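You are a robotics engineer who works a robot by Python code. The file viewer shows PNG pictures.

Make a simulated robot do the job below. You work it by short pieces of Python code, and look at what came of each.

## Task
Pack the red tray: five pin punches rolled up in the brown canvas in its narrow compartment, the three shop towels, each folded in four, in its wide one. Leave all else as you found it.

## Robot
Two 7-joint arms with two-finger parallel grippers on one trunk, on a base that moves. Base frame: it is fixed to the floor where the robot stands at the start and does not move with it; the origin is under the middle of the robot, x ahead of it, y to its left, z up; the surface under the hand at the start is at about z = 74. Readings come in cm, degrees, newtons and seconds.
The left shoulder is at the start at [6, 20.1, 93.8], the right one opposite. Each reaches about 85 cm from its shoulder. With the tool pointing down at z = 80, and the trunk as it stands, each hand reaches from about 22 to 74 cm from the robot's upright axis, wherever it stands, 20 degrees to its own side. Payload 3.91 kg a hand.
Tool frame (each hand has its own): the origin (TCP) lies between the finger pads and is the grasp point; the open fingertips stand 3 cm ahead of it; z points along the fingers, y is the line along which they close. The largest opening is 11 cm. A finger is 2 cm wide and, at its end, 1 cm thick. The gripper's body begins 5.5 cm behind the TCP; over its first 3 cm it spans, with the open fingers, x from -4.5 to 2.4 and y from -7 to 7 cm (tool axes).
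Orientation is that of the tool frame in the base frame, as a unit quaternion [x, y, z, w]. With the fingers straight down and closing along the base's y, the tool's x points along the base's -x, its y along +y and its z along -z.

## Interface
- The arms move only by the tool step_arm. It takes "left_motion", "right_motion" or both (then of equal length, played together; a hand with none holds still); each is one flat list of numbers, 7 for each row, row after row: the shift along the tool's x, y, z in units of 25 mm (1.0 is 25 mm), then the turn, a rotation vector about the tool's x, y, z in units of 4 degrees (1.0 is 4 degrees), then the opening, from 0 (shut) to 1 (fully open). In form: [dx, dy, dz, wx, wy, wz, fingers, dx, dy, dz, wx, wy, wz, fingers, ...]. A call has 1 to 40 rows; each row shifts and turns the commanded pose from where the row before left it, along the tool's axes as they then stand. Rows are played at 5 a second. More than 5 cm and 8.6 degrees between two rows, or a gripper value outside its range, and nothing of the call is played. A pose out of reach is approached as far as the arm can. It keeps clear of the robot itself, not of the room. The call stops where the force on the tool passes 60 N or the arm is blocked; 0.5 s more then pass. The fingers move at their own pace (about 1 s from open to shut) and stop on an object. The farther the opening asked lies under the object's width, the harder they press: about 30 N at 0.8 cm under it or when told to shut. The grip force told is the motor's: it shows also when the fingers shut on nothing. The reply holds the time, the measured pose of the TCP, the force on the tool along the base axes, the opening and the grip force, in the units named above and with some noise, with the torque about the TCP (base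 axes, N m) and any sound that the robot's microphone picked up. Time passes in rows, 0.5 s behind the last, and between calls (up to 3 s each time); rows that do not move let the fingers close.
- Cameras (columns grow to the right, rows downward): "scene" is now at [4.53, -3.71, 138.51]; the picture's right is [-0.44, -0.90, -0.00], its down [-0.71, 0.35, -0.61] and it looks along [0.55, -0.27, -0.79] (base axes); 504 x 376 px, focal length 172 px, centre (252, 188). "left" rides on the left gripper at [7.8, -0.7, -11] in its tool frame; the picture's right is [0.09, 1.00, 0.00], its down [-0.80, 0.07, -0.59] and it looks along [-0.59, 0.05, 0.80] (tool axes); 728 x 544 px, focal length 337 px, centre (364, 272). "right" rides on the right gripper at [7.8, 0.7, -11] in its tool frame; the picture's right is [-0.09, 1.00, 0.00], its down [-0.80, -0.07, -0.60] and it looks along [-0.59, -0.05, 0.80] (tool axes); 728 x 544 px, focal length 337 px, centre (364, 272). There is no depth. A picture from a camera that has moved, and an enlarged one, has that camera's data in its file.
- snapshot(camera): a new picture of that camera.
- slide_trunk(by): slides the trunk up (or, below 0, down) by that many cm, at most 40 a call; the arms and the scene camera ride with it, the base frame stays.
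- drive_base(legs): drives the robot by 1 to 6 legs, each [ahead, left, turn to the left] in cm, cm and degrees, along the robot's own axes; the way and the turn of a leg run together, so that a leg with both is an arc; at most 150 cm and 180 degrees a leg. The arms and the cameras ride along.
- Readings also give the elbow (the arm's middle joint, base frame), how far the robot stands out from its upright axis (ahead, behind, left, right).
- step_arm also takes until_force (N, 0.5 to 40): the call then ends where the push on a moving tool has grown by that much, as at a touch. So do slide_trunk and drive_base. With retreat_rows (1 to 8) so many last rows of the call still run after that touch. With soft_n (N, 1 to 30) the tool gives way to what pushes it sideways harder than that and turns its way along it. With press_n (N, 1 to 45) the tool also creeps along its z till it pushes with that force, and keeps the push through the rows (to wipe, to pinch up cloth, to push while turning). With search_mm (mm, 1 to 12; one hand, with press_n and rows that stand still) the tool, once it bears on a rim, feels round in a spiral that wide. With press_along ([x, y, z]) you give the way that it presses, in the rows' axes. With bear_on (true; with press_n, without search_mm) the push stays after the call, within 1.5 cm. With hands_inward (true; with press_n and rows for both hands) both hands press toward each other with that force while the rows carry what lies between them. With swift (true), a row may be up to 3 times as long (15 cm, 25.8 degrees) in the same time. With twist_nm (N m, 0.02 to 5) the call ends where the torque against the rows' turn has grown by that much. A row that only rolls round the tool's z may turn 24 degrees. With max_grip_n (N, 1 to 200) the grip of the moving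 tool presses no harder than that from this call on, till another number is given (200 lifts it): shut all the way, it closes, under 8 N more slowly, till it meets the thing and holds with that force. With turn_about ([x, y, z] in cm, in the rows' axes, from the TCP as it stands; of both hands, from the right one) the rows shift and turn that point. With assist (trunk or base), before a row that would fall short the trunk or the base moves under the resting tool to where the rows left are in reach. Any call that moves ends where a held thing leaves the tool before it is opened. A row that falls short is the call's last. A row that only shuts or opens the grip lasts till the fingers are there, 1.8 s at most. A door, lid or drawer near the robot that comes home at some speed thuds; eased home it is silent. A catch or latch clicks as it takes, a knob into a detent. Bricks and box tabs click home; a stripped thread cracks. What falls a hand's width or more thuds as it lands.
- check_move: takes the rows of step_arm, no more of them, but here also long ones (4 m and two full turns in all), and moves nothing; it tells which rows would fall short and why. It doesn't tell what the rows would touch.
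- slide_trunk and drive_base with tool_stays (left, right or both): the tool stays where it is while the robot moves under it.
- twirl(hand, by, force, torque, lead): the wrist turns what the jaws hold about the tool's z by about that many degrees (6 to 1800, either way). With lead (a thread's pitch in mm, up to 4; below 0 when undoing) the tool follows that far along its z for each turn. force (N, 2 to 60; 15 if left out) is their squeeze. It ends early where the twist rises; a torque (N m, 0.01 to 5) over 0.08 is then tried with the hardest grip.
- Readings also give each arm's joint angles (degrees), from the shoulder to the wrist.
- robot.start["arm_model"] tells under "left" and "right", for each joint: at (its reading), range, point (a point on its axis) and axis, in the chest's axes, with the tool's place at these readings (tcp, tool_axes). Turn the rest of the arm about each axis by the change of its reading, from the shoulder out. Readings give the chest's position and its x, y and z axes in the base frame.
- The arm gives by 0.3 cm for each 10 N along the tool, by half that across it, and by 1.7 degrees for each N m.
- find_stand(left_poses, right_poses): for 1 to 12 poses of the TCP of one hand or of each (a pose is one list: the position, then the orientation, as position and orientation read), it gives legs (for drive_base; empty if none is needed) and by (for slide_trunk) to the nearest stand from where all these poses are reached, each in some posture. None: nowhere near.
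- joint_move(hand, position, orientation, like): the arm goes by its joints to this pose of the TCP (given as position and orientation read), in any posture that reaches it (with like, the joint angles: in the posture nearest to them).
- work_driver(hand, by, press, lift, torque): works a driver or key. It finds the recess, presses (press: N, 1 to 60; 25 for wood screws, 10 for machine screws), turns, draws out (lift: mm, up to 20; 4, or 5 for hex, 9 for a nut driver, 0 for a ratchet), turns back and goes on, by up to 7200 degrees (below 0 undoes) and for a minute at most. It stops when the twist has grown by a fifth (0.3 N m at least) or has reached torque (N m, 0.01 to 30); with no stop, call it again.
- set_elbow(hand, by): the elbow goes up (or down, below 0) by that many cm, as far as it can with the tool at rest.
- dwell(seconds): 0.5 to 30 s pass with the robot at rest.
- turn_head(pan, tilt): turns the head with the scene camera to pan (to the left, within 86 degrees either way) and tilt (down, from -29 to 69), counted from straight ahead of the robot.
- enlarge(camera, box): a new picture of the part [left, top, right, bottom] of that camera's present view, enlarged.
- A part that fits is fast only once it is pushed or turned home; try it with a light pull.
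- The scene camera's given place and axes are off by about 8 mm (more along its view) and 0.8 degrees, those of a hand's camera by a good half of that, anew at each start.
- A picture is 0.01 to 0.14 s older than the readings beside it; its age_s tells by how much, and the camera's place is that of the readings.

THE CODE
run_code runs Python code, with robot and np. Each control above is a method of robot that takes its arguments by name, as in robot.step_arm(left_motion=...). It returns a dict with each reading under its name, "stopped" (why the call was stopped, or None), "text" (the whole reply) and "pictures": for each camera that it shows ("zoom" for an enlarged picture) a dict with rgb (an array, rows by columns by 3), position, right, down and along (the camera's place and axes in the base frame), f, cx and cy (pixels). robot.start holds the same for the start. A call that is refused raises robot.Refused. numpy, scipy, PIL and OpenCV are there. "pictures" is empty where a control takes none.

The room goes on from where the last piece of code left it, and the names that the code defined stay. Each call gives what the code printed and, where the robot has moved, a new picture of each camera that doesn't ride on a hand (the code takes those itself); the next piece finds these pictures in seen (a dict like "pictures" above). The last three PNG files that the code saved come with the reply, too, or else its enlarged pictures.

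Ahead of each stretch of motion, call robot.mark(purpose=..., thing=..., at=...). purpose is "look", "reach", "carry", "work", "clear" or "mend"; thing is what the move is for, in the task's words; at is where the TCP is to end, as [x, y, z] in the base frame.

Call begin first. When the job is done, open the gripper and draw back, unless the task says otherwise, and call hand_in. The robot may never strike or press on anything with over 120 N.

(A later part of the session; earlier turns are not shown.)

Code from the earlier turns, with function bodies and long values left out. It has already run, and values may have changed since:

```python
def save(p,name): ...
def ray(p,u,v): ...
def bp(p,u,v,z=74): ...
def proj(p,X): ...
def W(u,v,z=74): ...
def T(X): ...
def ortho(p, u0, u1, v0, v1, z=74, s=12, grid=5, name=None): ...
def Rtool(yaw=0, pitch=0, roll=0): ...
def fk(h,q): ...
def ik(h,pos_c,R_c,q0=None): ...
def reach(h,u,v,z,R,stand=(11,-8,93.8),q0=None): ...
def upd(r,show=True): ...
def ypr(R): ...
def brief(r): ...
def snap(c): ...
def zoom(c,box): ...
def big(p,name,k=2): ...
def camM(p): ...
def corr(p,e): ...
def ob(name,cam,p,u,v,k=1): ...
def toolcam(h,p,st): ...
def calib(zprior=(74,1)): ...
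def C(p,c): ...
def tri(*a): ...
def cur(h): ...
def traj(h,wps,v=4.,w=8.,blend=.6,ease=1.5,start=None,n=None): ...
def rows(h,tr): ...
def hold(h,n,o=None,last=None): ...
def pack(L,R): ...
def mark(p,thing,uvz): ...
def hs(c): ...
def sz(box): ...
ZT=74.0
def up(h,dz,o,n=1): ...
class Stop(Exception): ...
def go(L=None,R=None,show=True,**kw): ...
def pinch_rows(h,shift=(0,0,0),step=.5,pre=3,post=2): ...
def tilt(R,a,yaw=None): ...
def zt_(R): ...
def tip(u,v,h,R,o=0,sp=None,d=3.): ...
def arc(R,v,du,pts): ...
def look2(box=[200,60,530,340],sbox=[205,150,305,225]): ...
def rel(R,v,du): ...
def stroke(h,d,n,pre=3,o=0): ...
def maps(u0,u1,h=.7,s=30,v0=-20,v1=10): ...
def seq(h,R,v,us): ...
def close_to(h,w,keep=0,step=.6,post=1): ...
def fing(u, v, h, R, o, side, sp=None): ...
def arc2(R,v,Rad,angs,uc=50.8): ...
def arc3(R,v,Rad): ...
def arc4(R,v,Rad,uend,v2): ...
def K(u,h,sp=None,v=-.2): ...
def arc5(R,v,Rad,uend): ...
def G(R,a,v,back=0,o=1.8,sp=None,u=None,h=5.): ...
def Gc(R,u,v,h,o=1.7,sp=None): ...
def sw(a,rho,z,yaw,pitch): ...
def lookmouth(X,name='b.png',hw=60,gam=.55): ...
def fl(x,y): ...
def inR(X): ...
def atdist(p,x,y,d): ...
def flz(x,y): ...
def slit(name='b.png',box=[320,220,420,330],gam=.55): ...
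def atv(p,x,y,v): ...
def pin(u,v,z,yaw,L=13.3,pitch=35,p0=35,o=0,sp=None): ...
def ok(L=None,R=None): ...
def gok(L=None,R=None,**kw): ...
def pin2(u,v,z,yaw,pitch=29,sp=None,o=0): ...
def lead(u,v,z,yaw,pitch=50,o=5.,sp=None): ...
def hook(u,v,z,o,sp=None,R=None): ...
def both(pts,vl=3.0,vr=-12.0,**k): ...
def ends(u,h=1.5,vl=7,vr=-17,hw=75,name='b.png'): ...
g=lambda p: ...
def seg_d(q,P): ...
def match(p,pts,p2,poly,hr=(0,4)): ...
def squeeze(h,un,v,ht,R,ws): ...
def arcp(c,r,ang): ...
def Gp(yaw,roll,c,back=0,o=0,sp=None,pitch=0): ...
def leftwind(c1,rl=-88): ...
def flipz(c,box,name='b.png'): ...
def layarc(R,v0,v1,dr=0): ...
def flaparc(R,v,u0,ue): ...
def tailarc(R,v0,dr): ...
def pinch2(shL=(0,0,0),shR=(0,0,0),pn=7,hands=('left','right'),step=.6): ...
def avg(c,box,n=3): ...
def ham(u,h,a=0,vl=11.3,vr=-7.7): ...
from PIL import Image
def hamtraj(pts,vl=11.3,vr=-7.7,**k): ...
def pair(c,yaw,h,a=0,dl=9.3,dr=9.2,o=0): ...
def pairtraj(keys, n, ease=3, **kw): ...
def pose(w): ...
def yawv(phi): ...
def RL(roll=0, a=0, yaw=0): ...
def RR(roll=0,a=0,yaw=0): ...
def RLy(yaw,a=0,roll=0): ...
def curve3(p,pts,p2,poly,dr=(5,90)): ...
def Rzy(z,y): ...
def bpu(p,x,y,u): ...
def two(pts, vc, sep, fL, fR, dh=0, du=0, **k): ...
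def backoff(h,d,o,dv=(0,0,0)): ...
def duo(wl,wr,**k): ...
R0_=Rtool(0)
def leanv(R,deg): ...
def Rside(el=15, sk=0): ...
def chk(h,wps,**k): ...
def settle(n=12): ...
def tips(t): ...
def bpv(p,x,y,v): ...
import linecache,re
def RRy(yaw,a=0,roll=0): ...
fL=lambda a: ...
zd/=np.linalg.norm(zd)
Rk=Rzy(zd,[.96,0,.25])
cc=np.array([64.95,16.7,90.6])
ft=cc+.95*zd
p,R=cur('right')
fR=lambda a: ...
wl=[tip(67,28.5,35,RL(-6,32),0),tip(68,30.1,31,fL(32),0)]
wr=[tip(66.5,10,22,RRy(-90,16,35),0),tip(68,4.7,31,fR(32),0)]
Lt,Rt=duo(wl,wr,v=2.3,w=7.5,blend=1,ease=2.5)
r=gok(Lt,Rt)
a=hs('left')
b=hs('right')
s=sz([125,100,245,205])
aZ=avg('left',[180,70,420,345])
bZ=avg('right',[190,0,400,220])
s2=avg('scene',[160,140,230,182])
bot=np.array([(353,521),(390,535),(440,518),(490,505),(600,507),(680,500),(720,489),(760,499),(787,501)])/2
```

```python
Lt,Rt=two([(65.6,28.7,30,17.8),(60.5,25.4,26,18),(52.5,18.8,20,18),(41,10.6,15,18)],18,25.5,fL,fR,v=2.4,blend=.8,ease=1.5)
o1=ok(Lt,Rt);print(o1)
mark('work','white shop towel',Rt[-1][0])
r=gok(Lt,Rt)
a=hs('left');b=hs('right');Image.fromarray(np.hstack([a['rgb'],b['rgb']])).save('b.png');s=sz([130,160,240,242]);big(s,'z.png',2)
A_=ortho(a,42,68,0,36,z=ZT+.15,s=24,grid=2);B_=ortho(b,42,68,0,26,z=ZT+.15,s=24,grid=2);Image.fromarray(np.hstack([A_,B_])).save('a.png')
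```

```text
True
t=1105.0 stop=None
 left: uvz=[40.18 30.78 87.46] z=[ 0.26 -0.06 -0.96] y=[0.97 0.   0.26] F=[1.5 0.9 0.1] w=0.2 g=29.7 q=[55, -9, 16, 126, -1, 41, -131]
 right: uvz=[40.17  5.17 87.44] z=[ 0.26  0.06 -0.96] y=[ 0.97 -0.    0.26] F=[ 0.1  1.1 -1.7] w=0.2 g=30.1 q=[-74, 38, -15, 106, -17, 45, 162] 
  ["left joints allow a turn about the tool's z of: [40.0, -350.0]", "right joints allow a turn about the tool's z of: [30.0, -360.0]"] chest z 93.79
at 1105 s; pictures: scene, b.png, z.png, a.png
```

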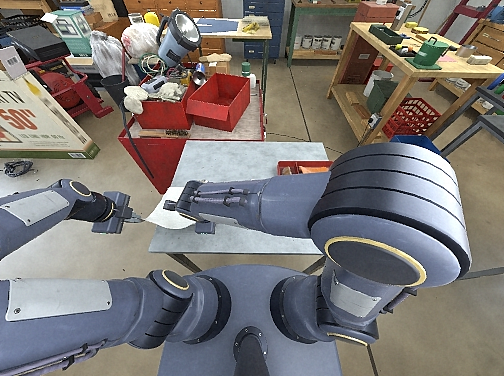

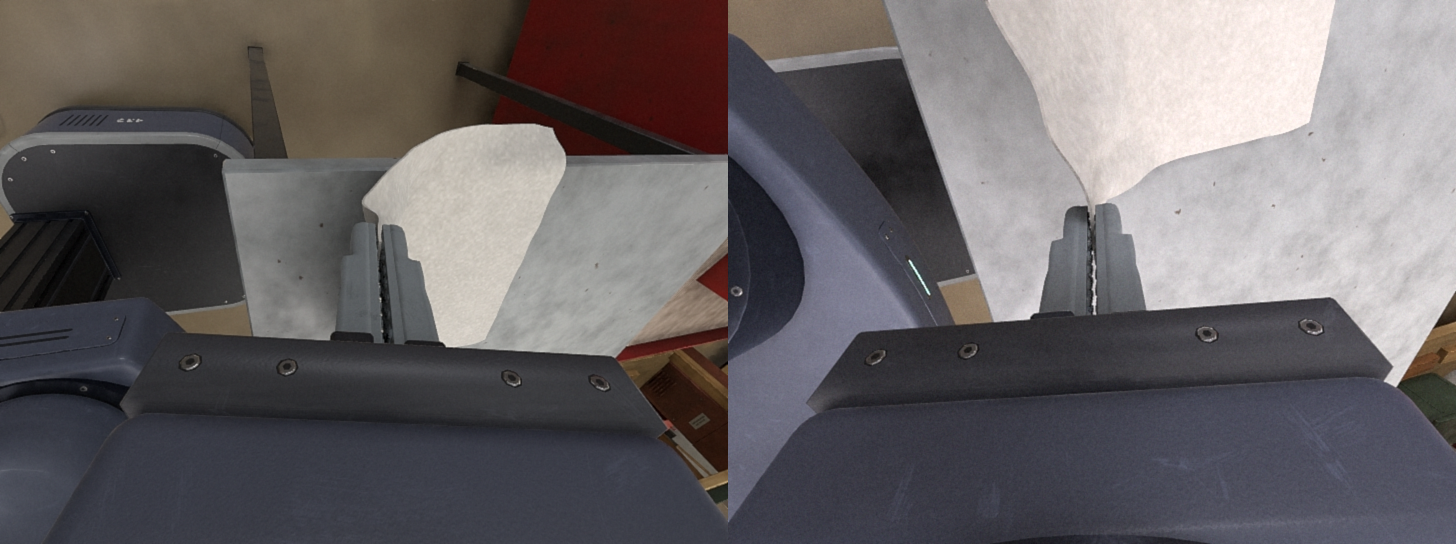

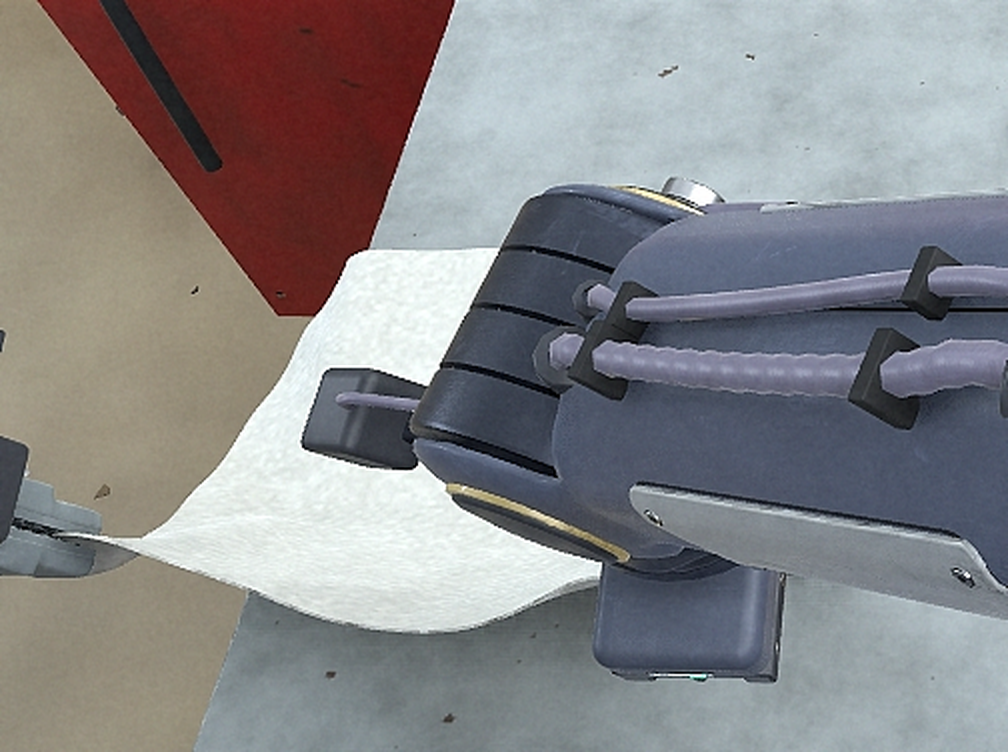

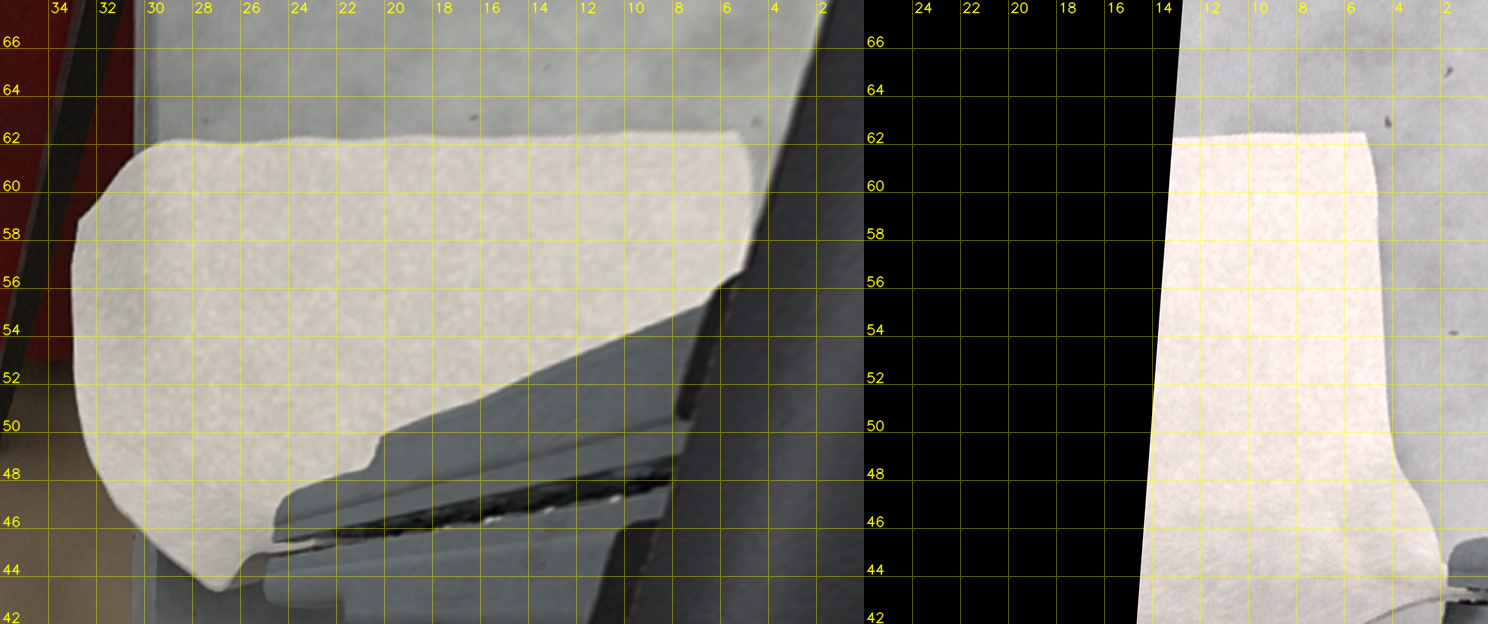

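```python
for aa in (-32,-28,-24,-18,-12):
    Lt,Rt=two([(48.7,11.4,-4,18.3),(55,6.1,aa*.75,18.6),(58.9,2.4,aa,18.6)],18.6,25.6,fL,fR,v=1.8,blend=.8,ease=2)
    if ok(Lt,Rt): break
print(aa)
mark('work','white shop towel',Rt[-1][0])
r=gok(Lt,Rt)
a=hs('left');b=hs('right');Image.fromarray(np.hstack([a['rgb'],b['rgb']])).save('b.png');s=sz([140,165,240,240]);big(s,'z.png',2)
A_=ortho(a,42,68,0,36,z=ZT+.15,s=24,grid=2);B_=ortho(b,42,68,0,26,z=ZT+.15,s=24,grid=2);Image.fromarray(np.hstack([A_,B_])).save('a.png')
```

```text
-32
t=1108.9 stop=None
 left: uvz=[60.51 31.48 78.9 ] z=[-0.53 -0.05 -0.85] y=[ 0.85 -0.01 -0.53] F=[1.4 1.1 0.7] w=0.2 g=29.8 q=[26, 56, 19, 54, -36, 102, -93]
 right: uvz=[60.55  5.65 78.94] z=[-0.53  0.05 -0.85] y=[ 0.85 -0.   -0.53] F=[-0.1  0.9 -1.5] w=0.2 g=30.3 q=[-31, 85, -3, 27, 6, 104, 126] 
  ["left joints allow a turn about the tool's z of: [80.0, -300.0]", "right joints allow a turn about the tool's z of: [50.0, -310.0]"] chest z 93.79
at 1109 s; pictures: scene, b.png, z.png, a.png
```

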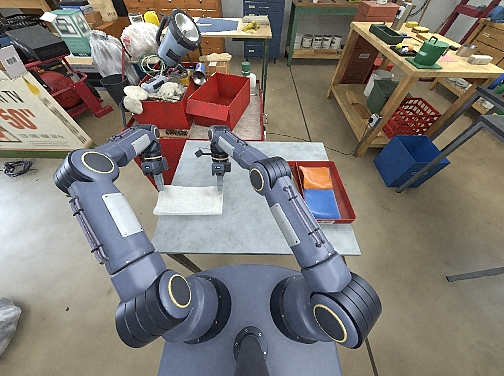

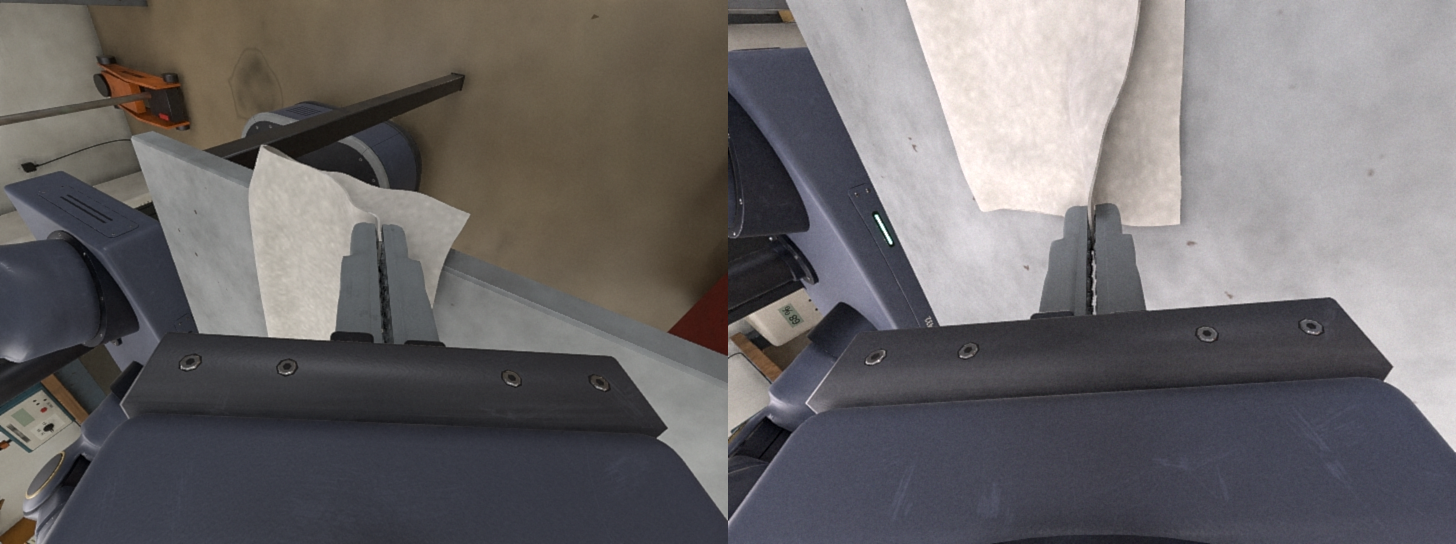

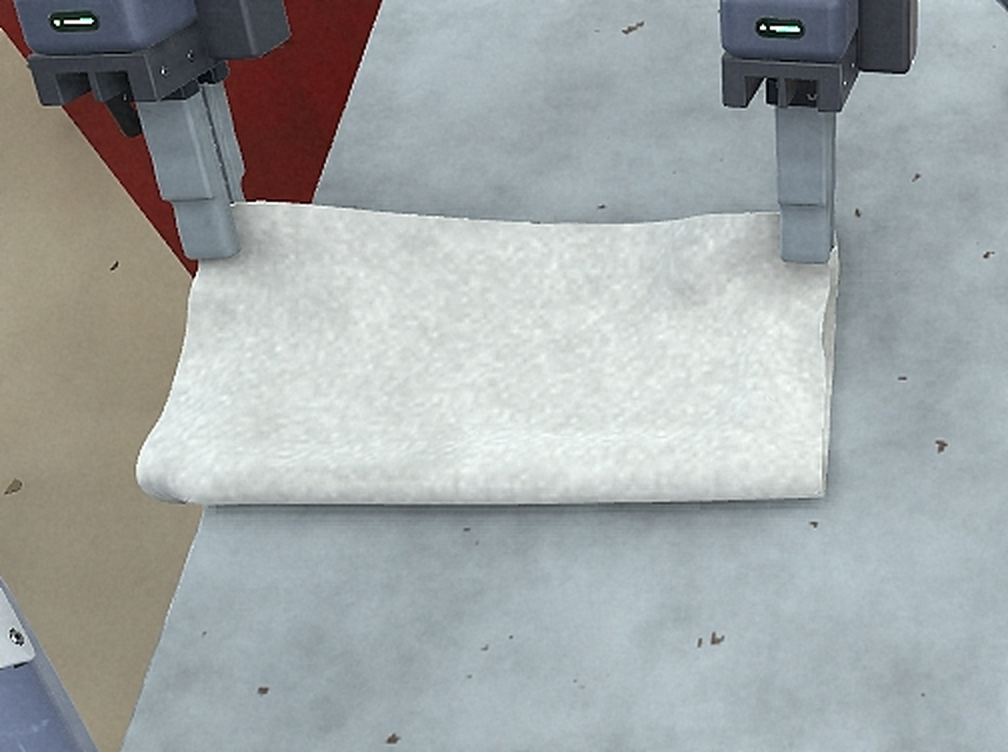

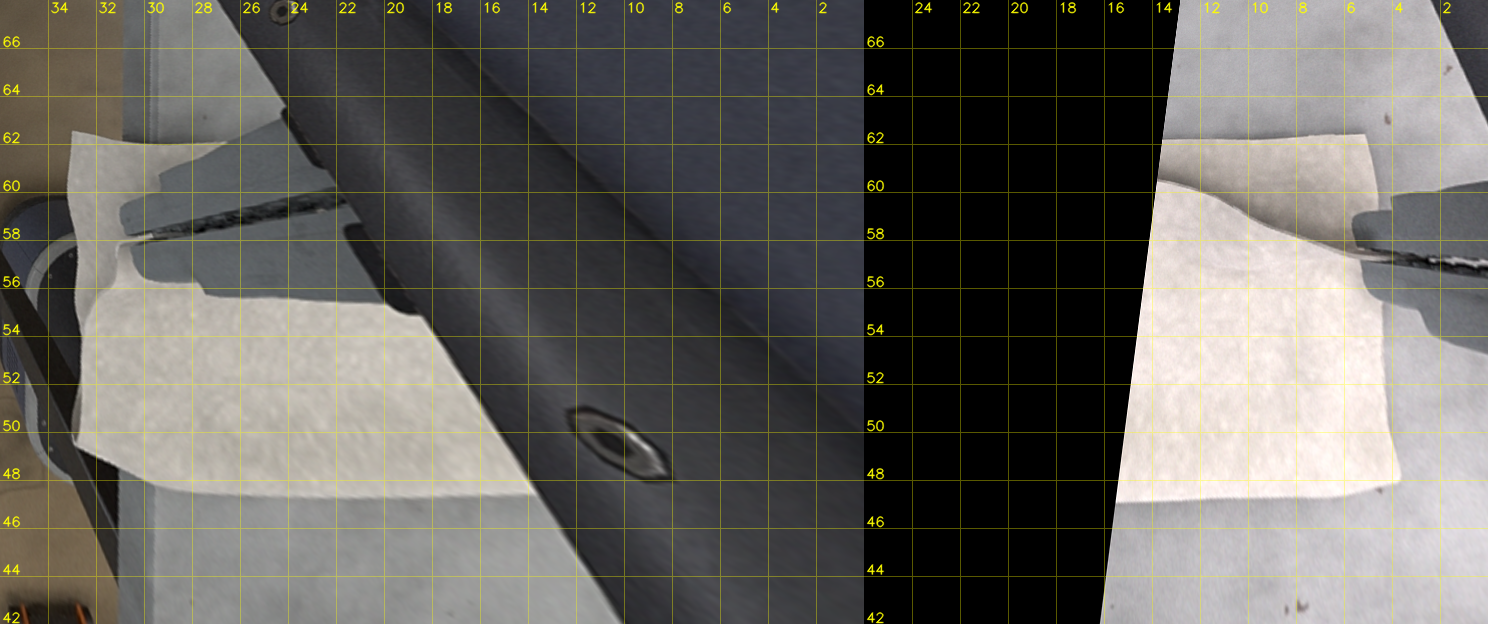

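```python
Lt,Rt=two([(60.3,1.45,-32,18.6)],18.6,25.6,fL,fR,v=.7)
r=gok(Lt,Rt,show=False)
mark('clear','white shop towel',(62,0,85))
r=go([backoff('left',0,1.7)],[backoff('right',0,1.7)],show=False)
Lt,Rt=duo([tip(62.2,33,3,fL(-22),2.2),tip(60,37,4.5,leanv(Rtool(-50),-32),4)],[tip(62.3,4.8,3,fR(-22),1.8),tip(62,0,8,RRy(-55,0,5),3)],v=2,w=7.8)
r=gok(Lt,Rt)
a=hs('left');b=hs('right');Image.fromarray(np.hstack([a['rgb'],b['rgb']])).save('b.png');s=sz([140,165,240,240]);big(s,'z.png',2)
ortho(s,44,68,0,36,z=ZT+.3,s=24,grid=2,name='a.png');
```

```text
t=1115.2 stop=None
 left: uvz=[60.04 38.6  80.99] z=[-0.01 -0.53 -0.85] y=[ 0.77  0.54 -0.34] F=[1.4 1.3 0.5] w=4.0 g=0.0 q=[50, 48, 28, 57, -10, 85, -78]
 right: uvz=[62.01 -0.26 84.91] z=[ 0.    0.08 -1.  ] y=[0.82 0.57 0.05] F=[-0.5  1.2 -1.8] w=2.88 g=0.2 q=[-34, 54, -4, 71, -10, 64, 92] 
  ["left joints allow a turn about the tool's z of: [110.0, -270.0]", "right joints allow a turn about the tool's z of: [110.0, -290.0]"] chest z 93.76
at 1115 s; pictures: scene, b.png, z.png, a.png
```

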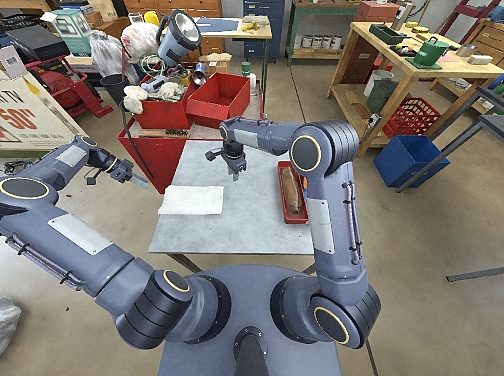

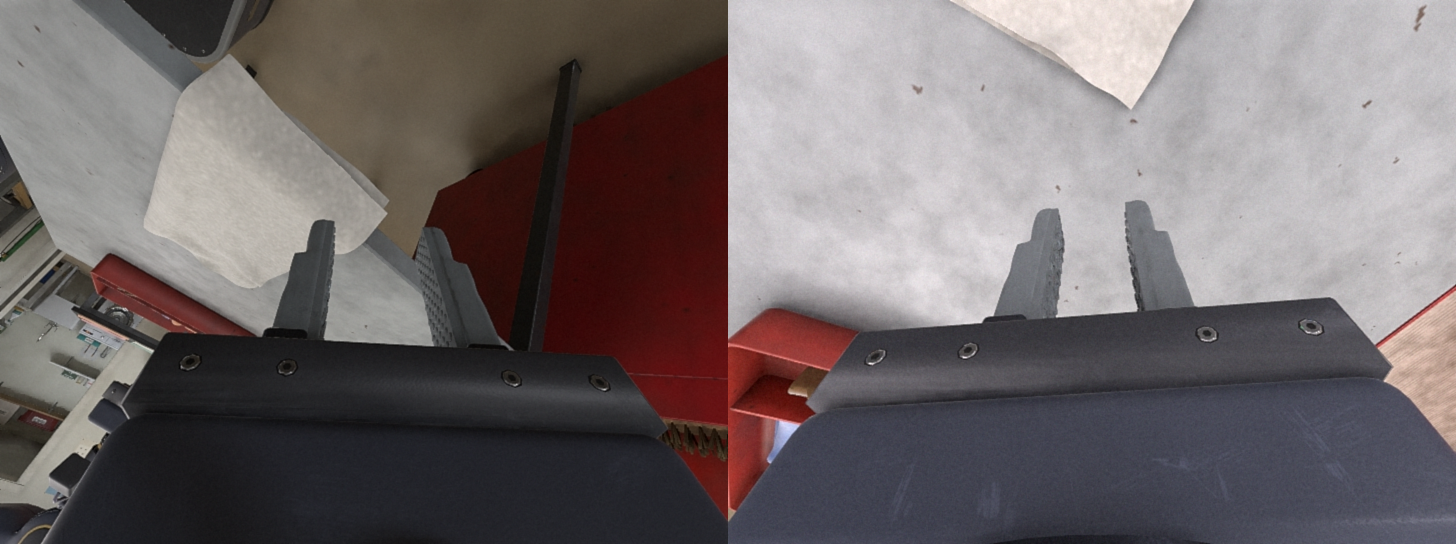

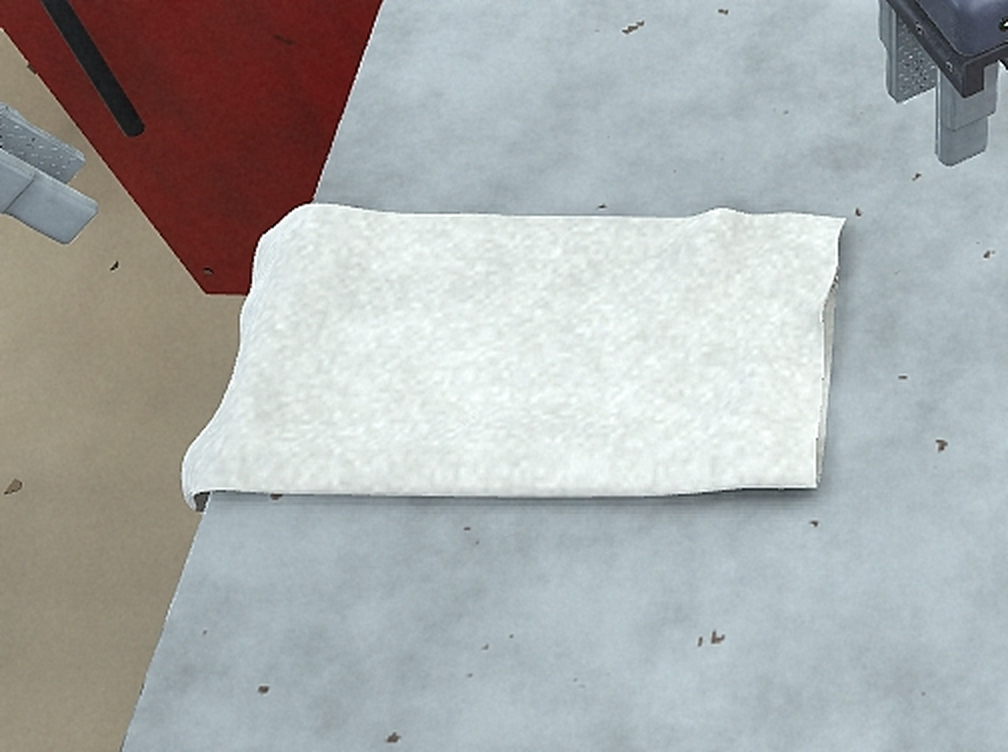

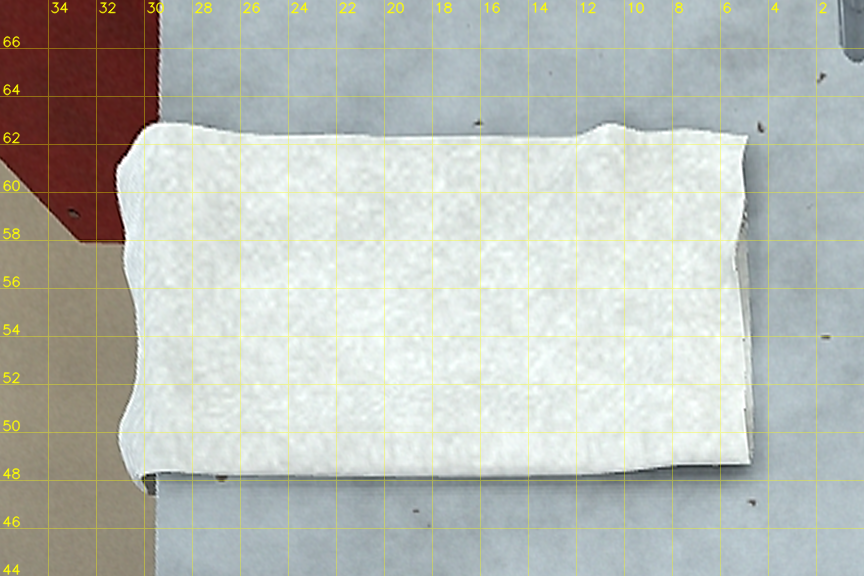

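```python
Rs=Rside(8)
Lt=traj('left',[tip(57,36.5,1,leanv(Rtool(-20),-62),4.8),tip(55.4,34.4,-.9,Rs,5.2)],v=2,w=7,blend=.8)
Rt=traj('right',[tip(60,-12,14,RRy(-15,3,3),3),tip(57,-66,17,RR(0,10,-10),3)],v=4.6,w=7.8)
print(len(Lt),len(Rt))
mark('reach','white shop towel',(55.4,33,73.5))
r=gok(Lt,Rt)
a=hs('left');aZ=avg('left',[230,60,530,400]);Image.fromarray(np.hstack([g(a),g(aZ)])).save('b.png');s=sz([135,170,205,222]);big(s,'z.png',2)
b=hs('right');Image.fromarray(g(b)).save('a.png')
```

```text
12 19
t=1120.1 stop=None
 left: uvz=[55.37 37.3  73.59] z=[ 0.01 -0.99 -0.14] y=[ 0.01  0.14 -0.99] F=[1.5 1.3 0.4] w=5.08 g=0.0 q=[61, 76, 32, 36, 14, 115, -38]
 right: uvz=[ 56.6  -65.93  93.61] z=[ 0.17 -0.02 -0.98] y=[-0.97  0.17 -0.18] F=[ 0.1  0.8 -1.7] w=2.88 g=0.1 q=[42, 26, 7, 62, -14, 72, -116] 
  ["left joints allow a turn about the tool's z of: [150.0, -210.0]", "right joints allow a turn about the tool's z of: [310.0, -60.0]"] chest z 93.7
at 1120 s; pictures: scene, b.png, z.png, a.png
```

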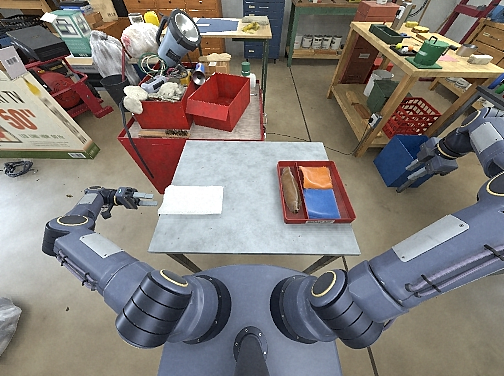

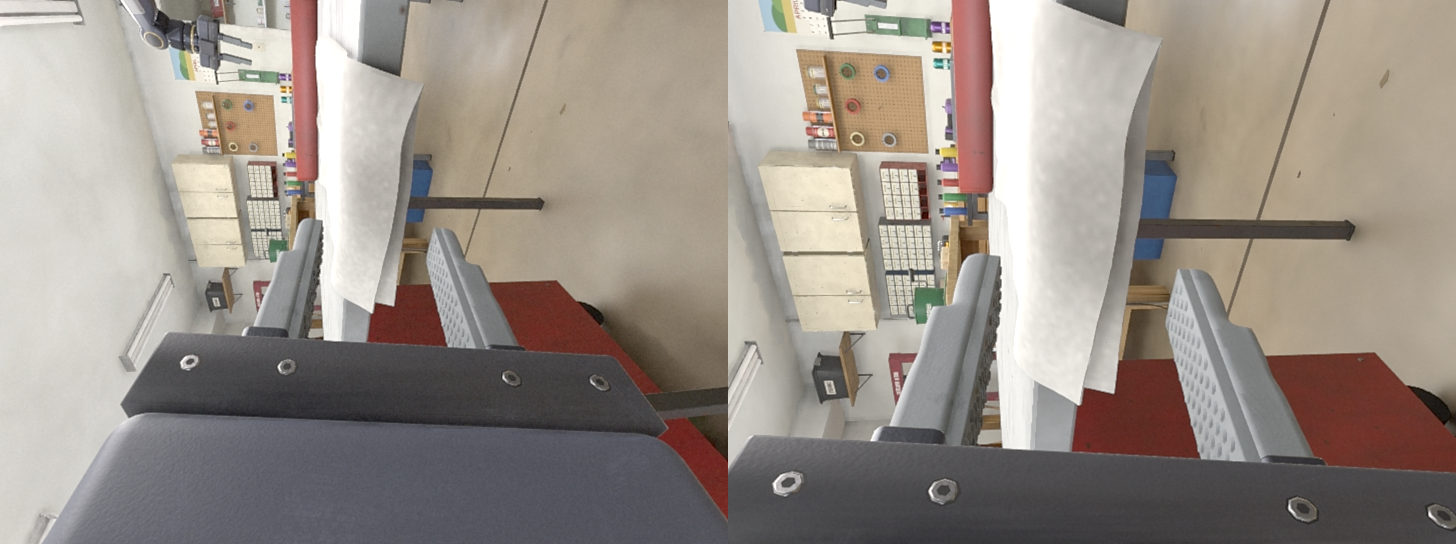

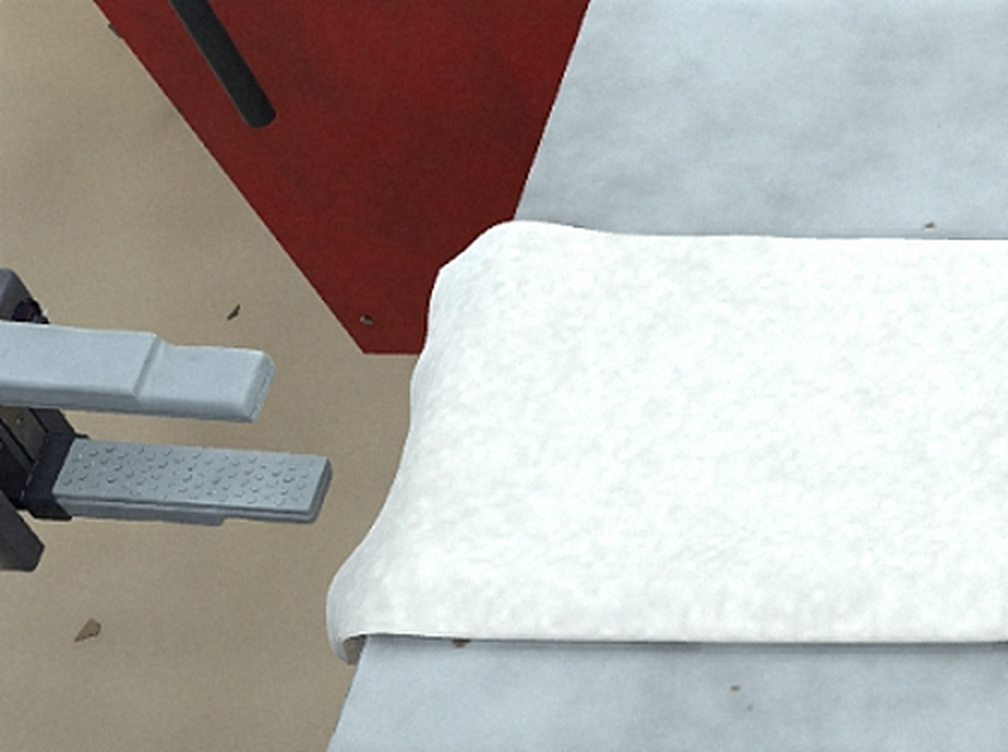

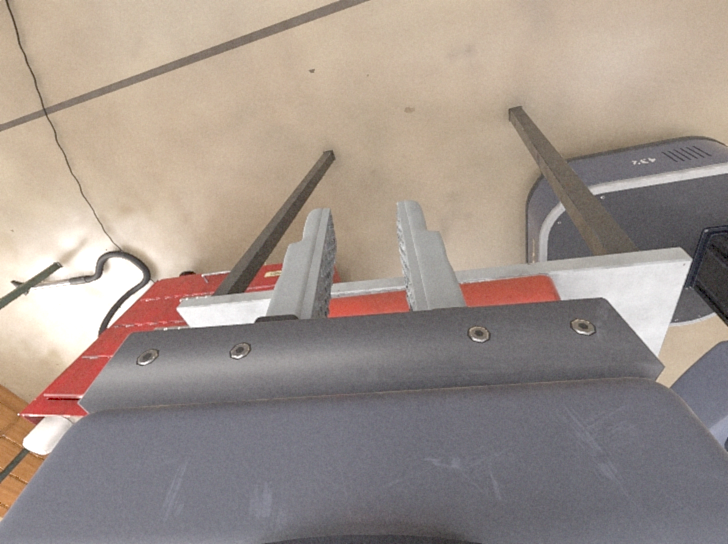

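```python
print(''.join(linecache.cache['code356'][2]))
for nm,xy in [('top',(1115-728,225)),('low',(1138-728,228)),('top near',(1161-728,40)),('top far',(1081-728,403)),('low far',(1114-728,392))]:
    print(nm,[bpv(aZ,*xy,v).round(2).tolist() for v in (30.3,31,32)])
print('table side top/bot',bpv(aZ,1035-728,420,29.7).round(2),bpv(aZ,1075-728,420,29.7).round(2),bpv(aZ,1127-728,10,29.7).round(2))
print(tri((aZ,1081-728,403),(s,440/2,270/2)),tri((aZ,1161-728,40),(s,345/2,660/2)))
sil=np.array([(440,270),(430,310),(426,345),(413,375),(408,440),(395,485),(375,530),(345,565),(328,595),(330,640),(345,660)])/2
curve3(aZ,[(1100-728,330),(1108-728,280),(1115-728,225),(1120-728,170),(1130-728,120),(1145-728,80)],s,sil);
```

```text
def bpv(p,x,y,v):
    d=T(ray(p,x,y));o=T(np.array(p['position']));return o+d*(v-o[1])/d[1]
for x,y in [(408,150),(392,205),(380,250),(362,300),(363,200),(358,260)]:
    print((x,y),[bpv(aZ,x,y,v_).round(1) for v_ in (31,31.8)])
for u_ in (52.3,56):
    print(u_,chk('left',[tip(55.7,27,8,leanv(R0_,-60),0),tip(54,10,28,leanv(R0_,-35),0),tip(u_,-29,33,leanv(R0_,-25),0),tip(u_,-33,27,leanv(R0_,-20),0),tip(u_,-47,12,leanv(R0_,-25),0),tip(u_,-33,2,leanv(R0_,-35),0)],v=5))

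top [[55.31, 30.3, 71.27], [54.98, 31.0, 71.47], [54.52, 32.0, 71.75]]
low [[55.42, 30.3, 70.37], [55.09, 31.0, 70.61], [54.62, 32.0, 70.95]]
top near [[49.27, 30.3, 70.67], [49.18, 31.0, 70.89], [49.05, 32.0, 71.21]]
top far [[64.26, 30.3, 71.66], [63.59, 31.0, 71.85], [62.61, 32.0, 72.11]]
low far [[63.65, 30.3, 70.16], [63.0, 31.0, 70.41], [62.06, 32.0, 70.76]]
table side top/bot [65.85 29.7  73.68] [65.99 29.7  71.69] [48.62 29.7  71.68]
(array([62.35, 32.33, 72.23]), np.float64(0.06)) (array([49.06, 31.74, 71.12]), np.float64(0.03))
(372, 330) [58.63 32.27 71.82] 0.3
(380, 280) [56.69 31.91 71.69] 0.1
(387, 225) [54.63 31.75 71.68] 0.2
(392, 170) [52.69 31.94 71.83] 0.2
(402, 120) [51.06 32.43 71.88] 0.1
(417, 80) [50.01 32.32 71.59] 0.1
at 1120 s; pictures: none, as the robot has not moved
```

```python
def lowtip(vl,zl,o,sp): return tip(55.4,vl-o/2*.139,zl-ZT+o/2*.99,Rs,o,sp)
Lt=traj('left',[lowtip(33.2,69.55,6.4,1.3),lowtip(28.9,69.6,6.4,1.3)],v=1.3,blend=.4)
r=gok(Lt,None,until_force=4,show=False);print(r['stopped'],cur('left')[0])
aZ0=avg('left',[270,110,520,330])
assert not r['stopped']
Lt=traj('left',[lowtip(29.1,70.3,6.4,.6),lowtip(30.2,71.2,6.4,.7),lowtip(30.6,72.3,5.0,.6)],v=.7,blend=.3,ease=1)
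r=gok(Lt,None,until_force=4,show=False);print(r['stopped'],cur('left')[0])
aZ=avg('left',[270,110,520,330]);Image.fromarray(np.hstack([g(aZ0),g(aZ)])).save('b.png');s=sz([135,170,205,222]);big(s,'z.png',2)
```

```text
None [55.40266587 31.31794716 73.18      ]
None [55.40524406 33.26653469 75.16      ]
at 1125 s; pictures: scene, b.png, z.png
```

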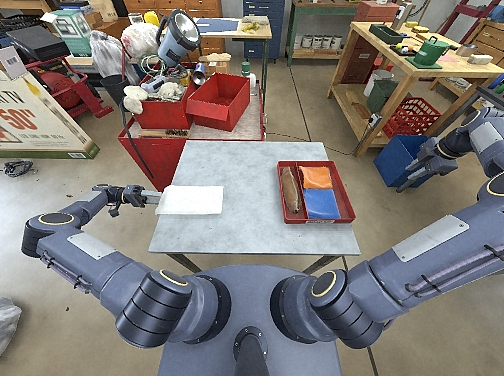

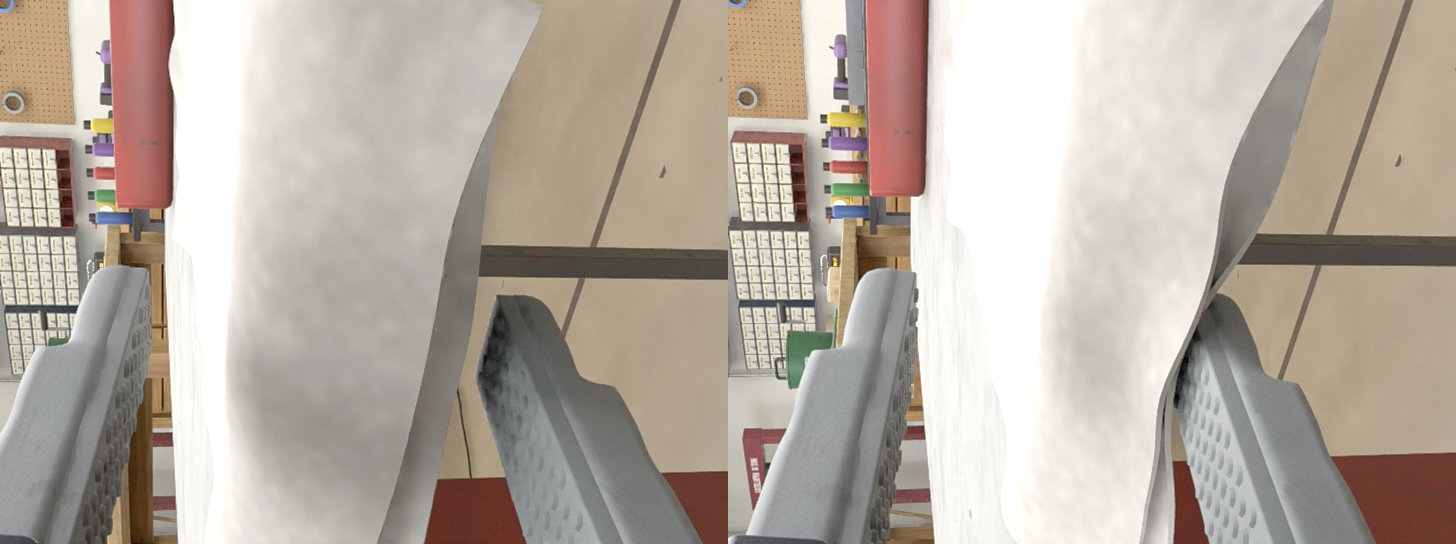

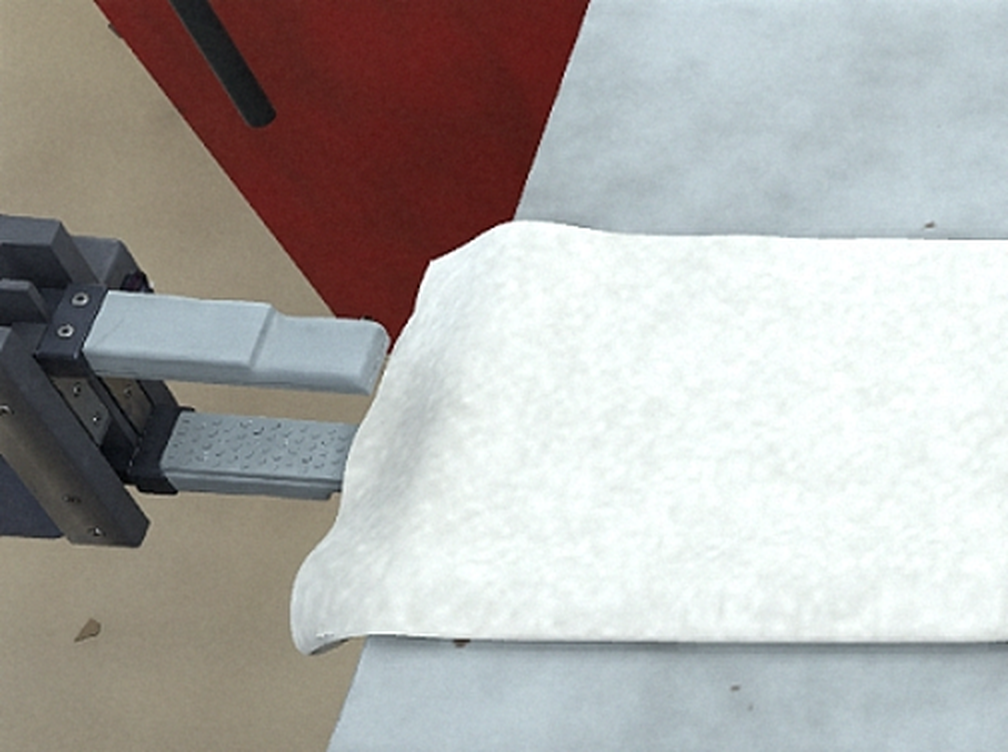

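```python
Lt=[tip(55.4,30.4,.6,Rs,3.4),tip(55.4,30.6,.4,Rs,1.7),tip(55.4,30.7,.25,Rs,0)]
r=go(Lt+[Lt[-1]],None,show=False);r=go(hold('left',1,0),None)
aZ=avg('left',[270,110,520,330]);Image.fromarray(g(aZ)).save('b.png');s=sz([135,165,235,240]);big(s,'z.png',2)
s2=avg('scene',[272,150,362,230]);big(s2,'a.png',2)
```

```text
t=1126.6 stop=None
 left: uvz=[55.4  33.66 74.69] z=[ 0.   -0.99 -0.14] y=[ 0.    0.14 -0.99] F=[1.3 1.4 0.7] w=0.28 g=30.0 q=[62, 70, 33, 50, 15, 106, -39]
 right: uvz=[ 56.61 -65.94  93.62] z=[ 0.17 -0.02 -0.98] y=[-0.97  0.17 -0.18] F=[-0.   0.5 -1.7] w=2.88 g=0.1 q=[42, 26, 7, 62, -14, 72, -116] 
  ["left joints allow a turn about the tool's z of: [160.0, -220.0]"] chest z 93.7
at 1127 s; pictures: scene, b.png, z.png, a.png
```

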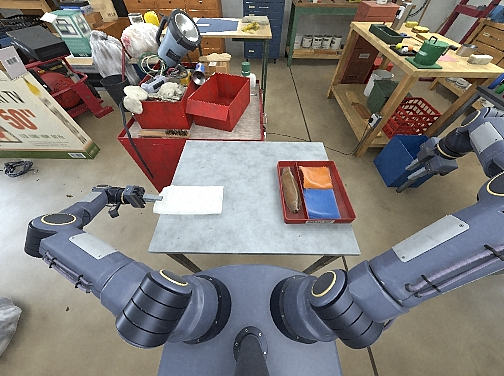

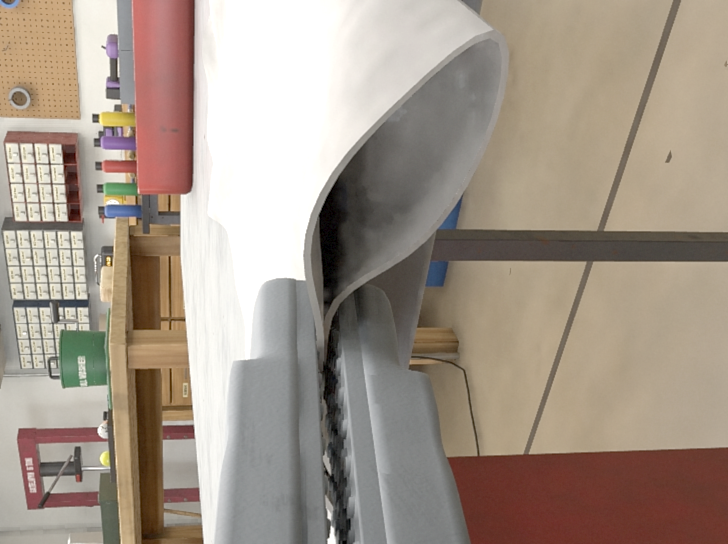

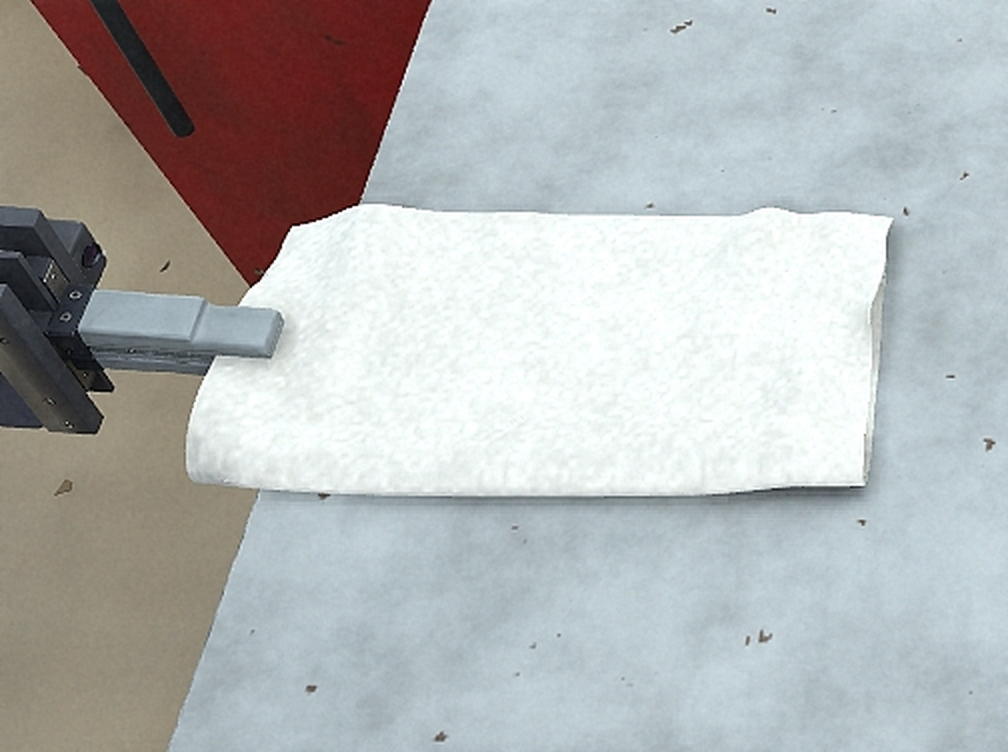

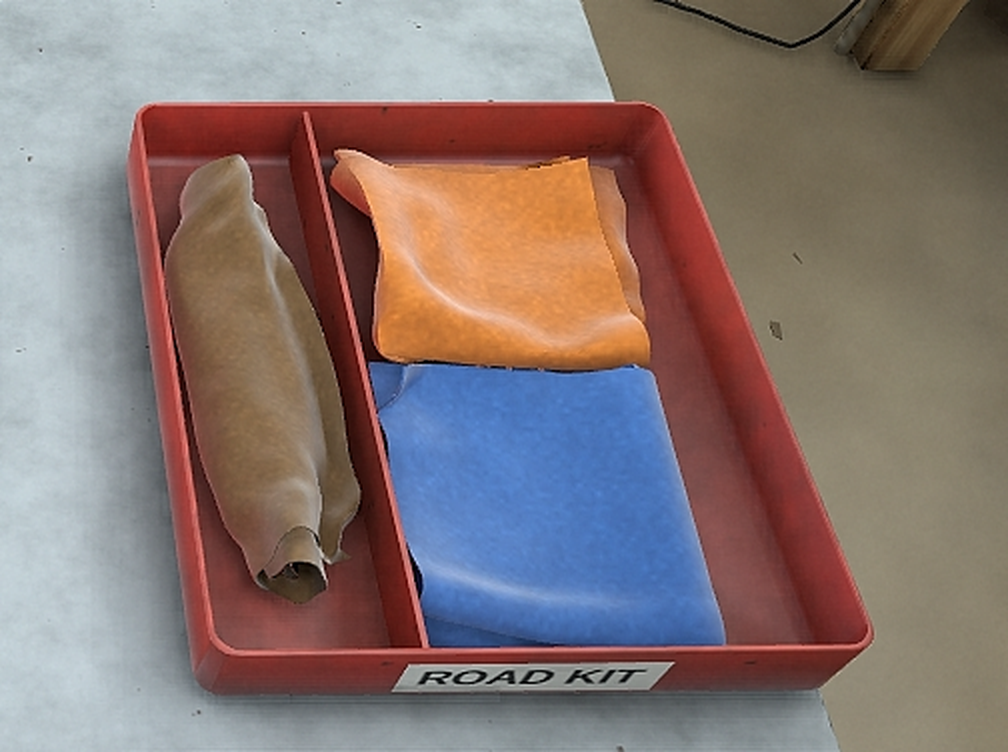

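```python
mark('carry','white shop towel',(53.2,-31,106))
Lt=traj('left',[tip(55.4,27.6,5,leanv(R0_,-55),0,2),tip(55.1,19,16,leanv(R0_,-28),0),tip(54.5,6,28.5,leanv(R0_,-18),0),tip(53.5,-18,33,leanv(R0_,-18),0),tip(53.2,-31.4,32.8,leanv(R0_,-20),0,2.2),tip(53.2,-31.9,29.8,leanv(R0_,-20),0,1.3)],v=3.4,w=7.5,blend=1,ease=2)
r=gok(Lt,None)
settle(8)
a=hs('left');Image.fromarray(g(a)).save('b.png');s=sz([275,130,375,230]);big(s,'z.png',2)
```

```text
t=1134.0 stop=None
 left: uvz=[ 53.12 -30.8  106.46] z=[-0.   -0.34 -0.94] y=[ 0.    0.94 -0.34] F=[1.4 0.8 0.5] w=0.28 g=29.9 q=[-38, 55, 37, 44, -29, 87, 62]
 right: uvz=[ 56.61 -66.06  93.49] z=[ 0.17 -0.02 -0.98] y=[-0.97  0.17 -0.17] F=[ 0.   1.  -1.3] w=2.88 g=0.1 q=[42, 26, 7, 62, -14, 72, -116] 
  ["left joints allow a turn about the tool's z of: [240.0, -120.0]"] chest z 93.78
at 1135 s; pictures: scene, b.png, z.png
```

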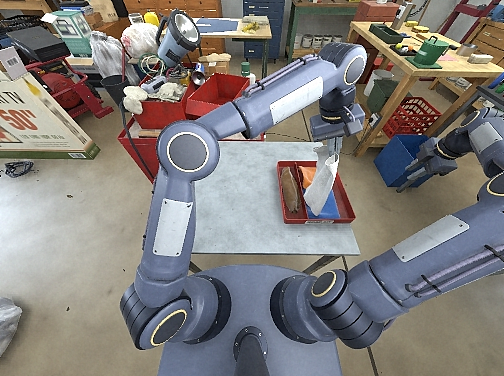

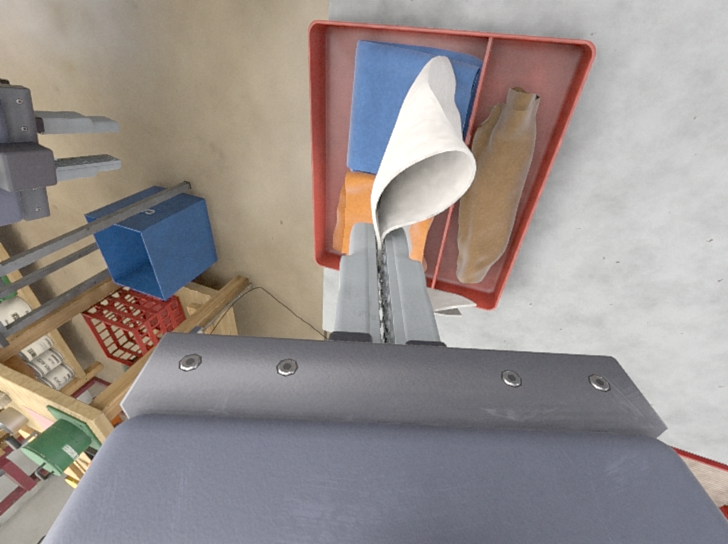

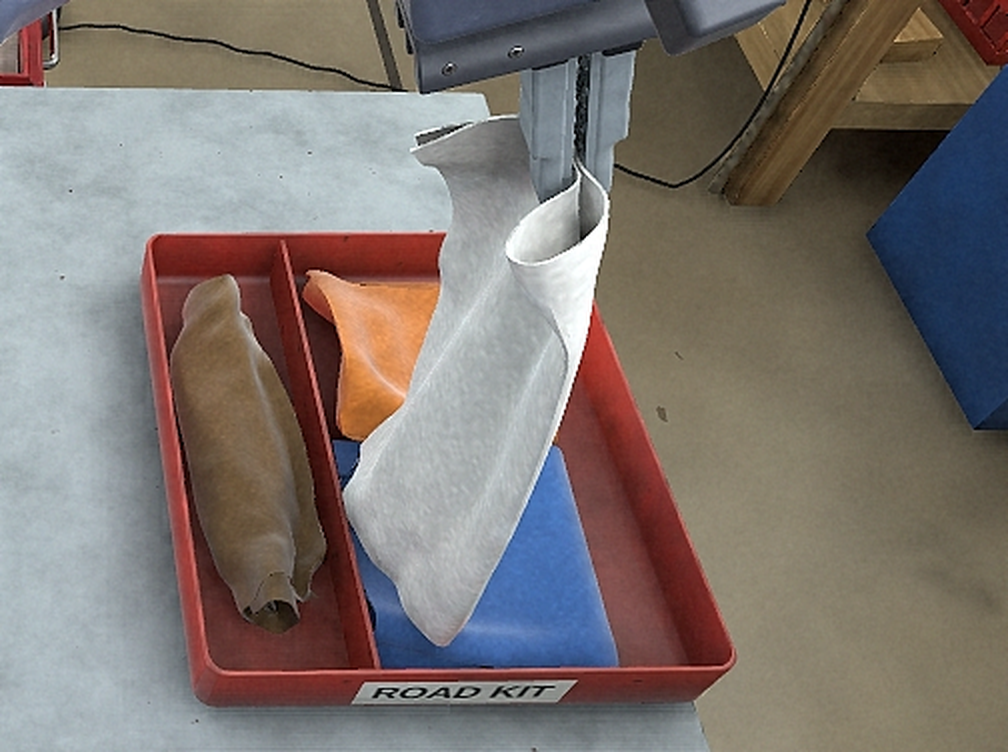

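```python
settle(4)
aZ=avg('left',[360,30,520,250]);s2=avg('scene',[295,180,340,222])
Image.fromarray(aZ['rgb']).save('b.png');big(s2,'z.png',2)
print('near',tri((a,440,57),(s,441/2,645/2)))
for z_ in (77,78,79): print(z_,[T(bp(s,x/2,y/2,z_)).round(1).tolist() for x,y in [(441,645),(395,575),(352,530),(343,495),(360,445)]])
b=hs('right');Image.fromarray(g(b)).save('a.png')
```

```text
near (array([ 46.77, -34.16,  76.59]), np.float64(0.2))
77 [[46.7, -33.8, 77.0], [50.8, -32.2, 77.0], [53.7, -30.4, 77.0], [56.0, -30.2, 77.0], [59.5, -31.8, 77.0]]
78 [[46.2, -33.4, 78.0], [50.3, -31.8, 78.0], [53.1, -30.0, 78.0], [55.4, -29.9, 78.0], [58.8, -31.4, 78.0]]
79 [[45.7, -33.0, 79.0], [49.7, -31.4, 79.0], [52.5, -29.6, 79.0], [54.7, -29.5, 79.0], [58.1, -31.1, 79.0]]
at 1135 s; pictures: b.png, z.png, a.png
```

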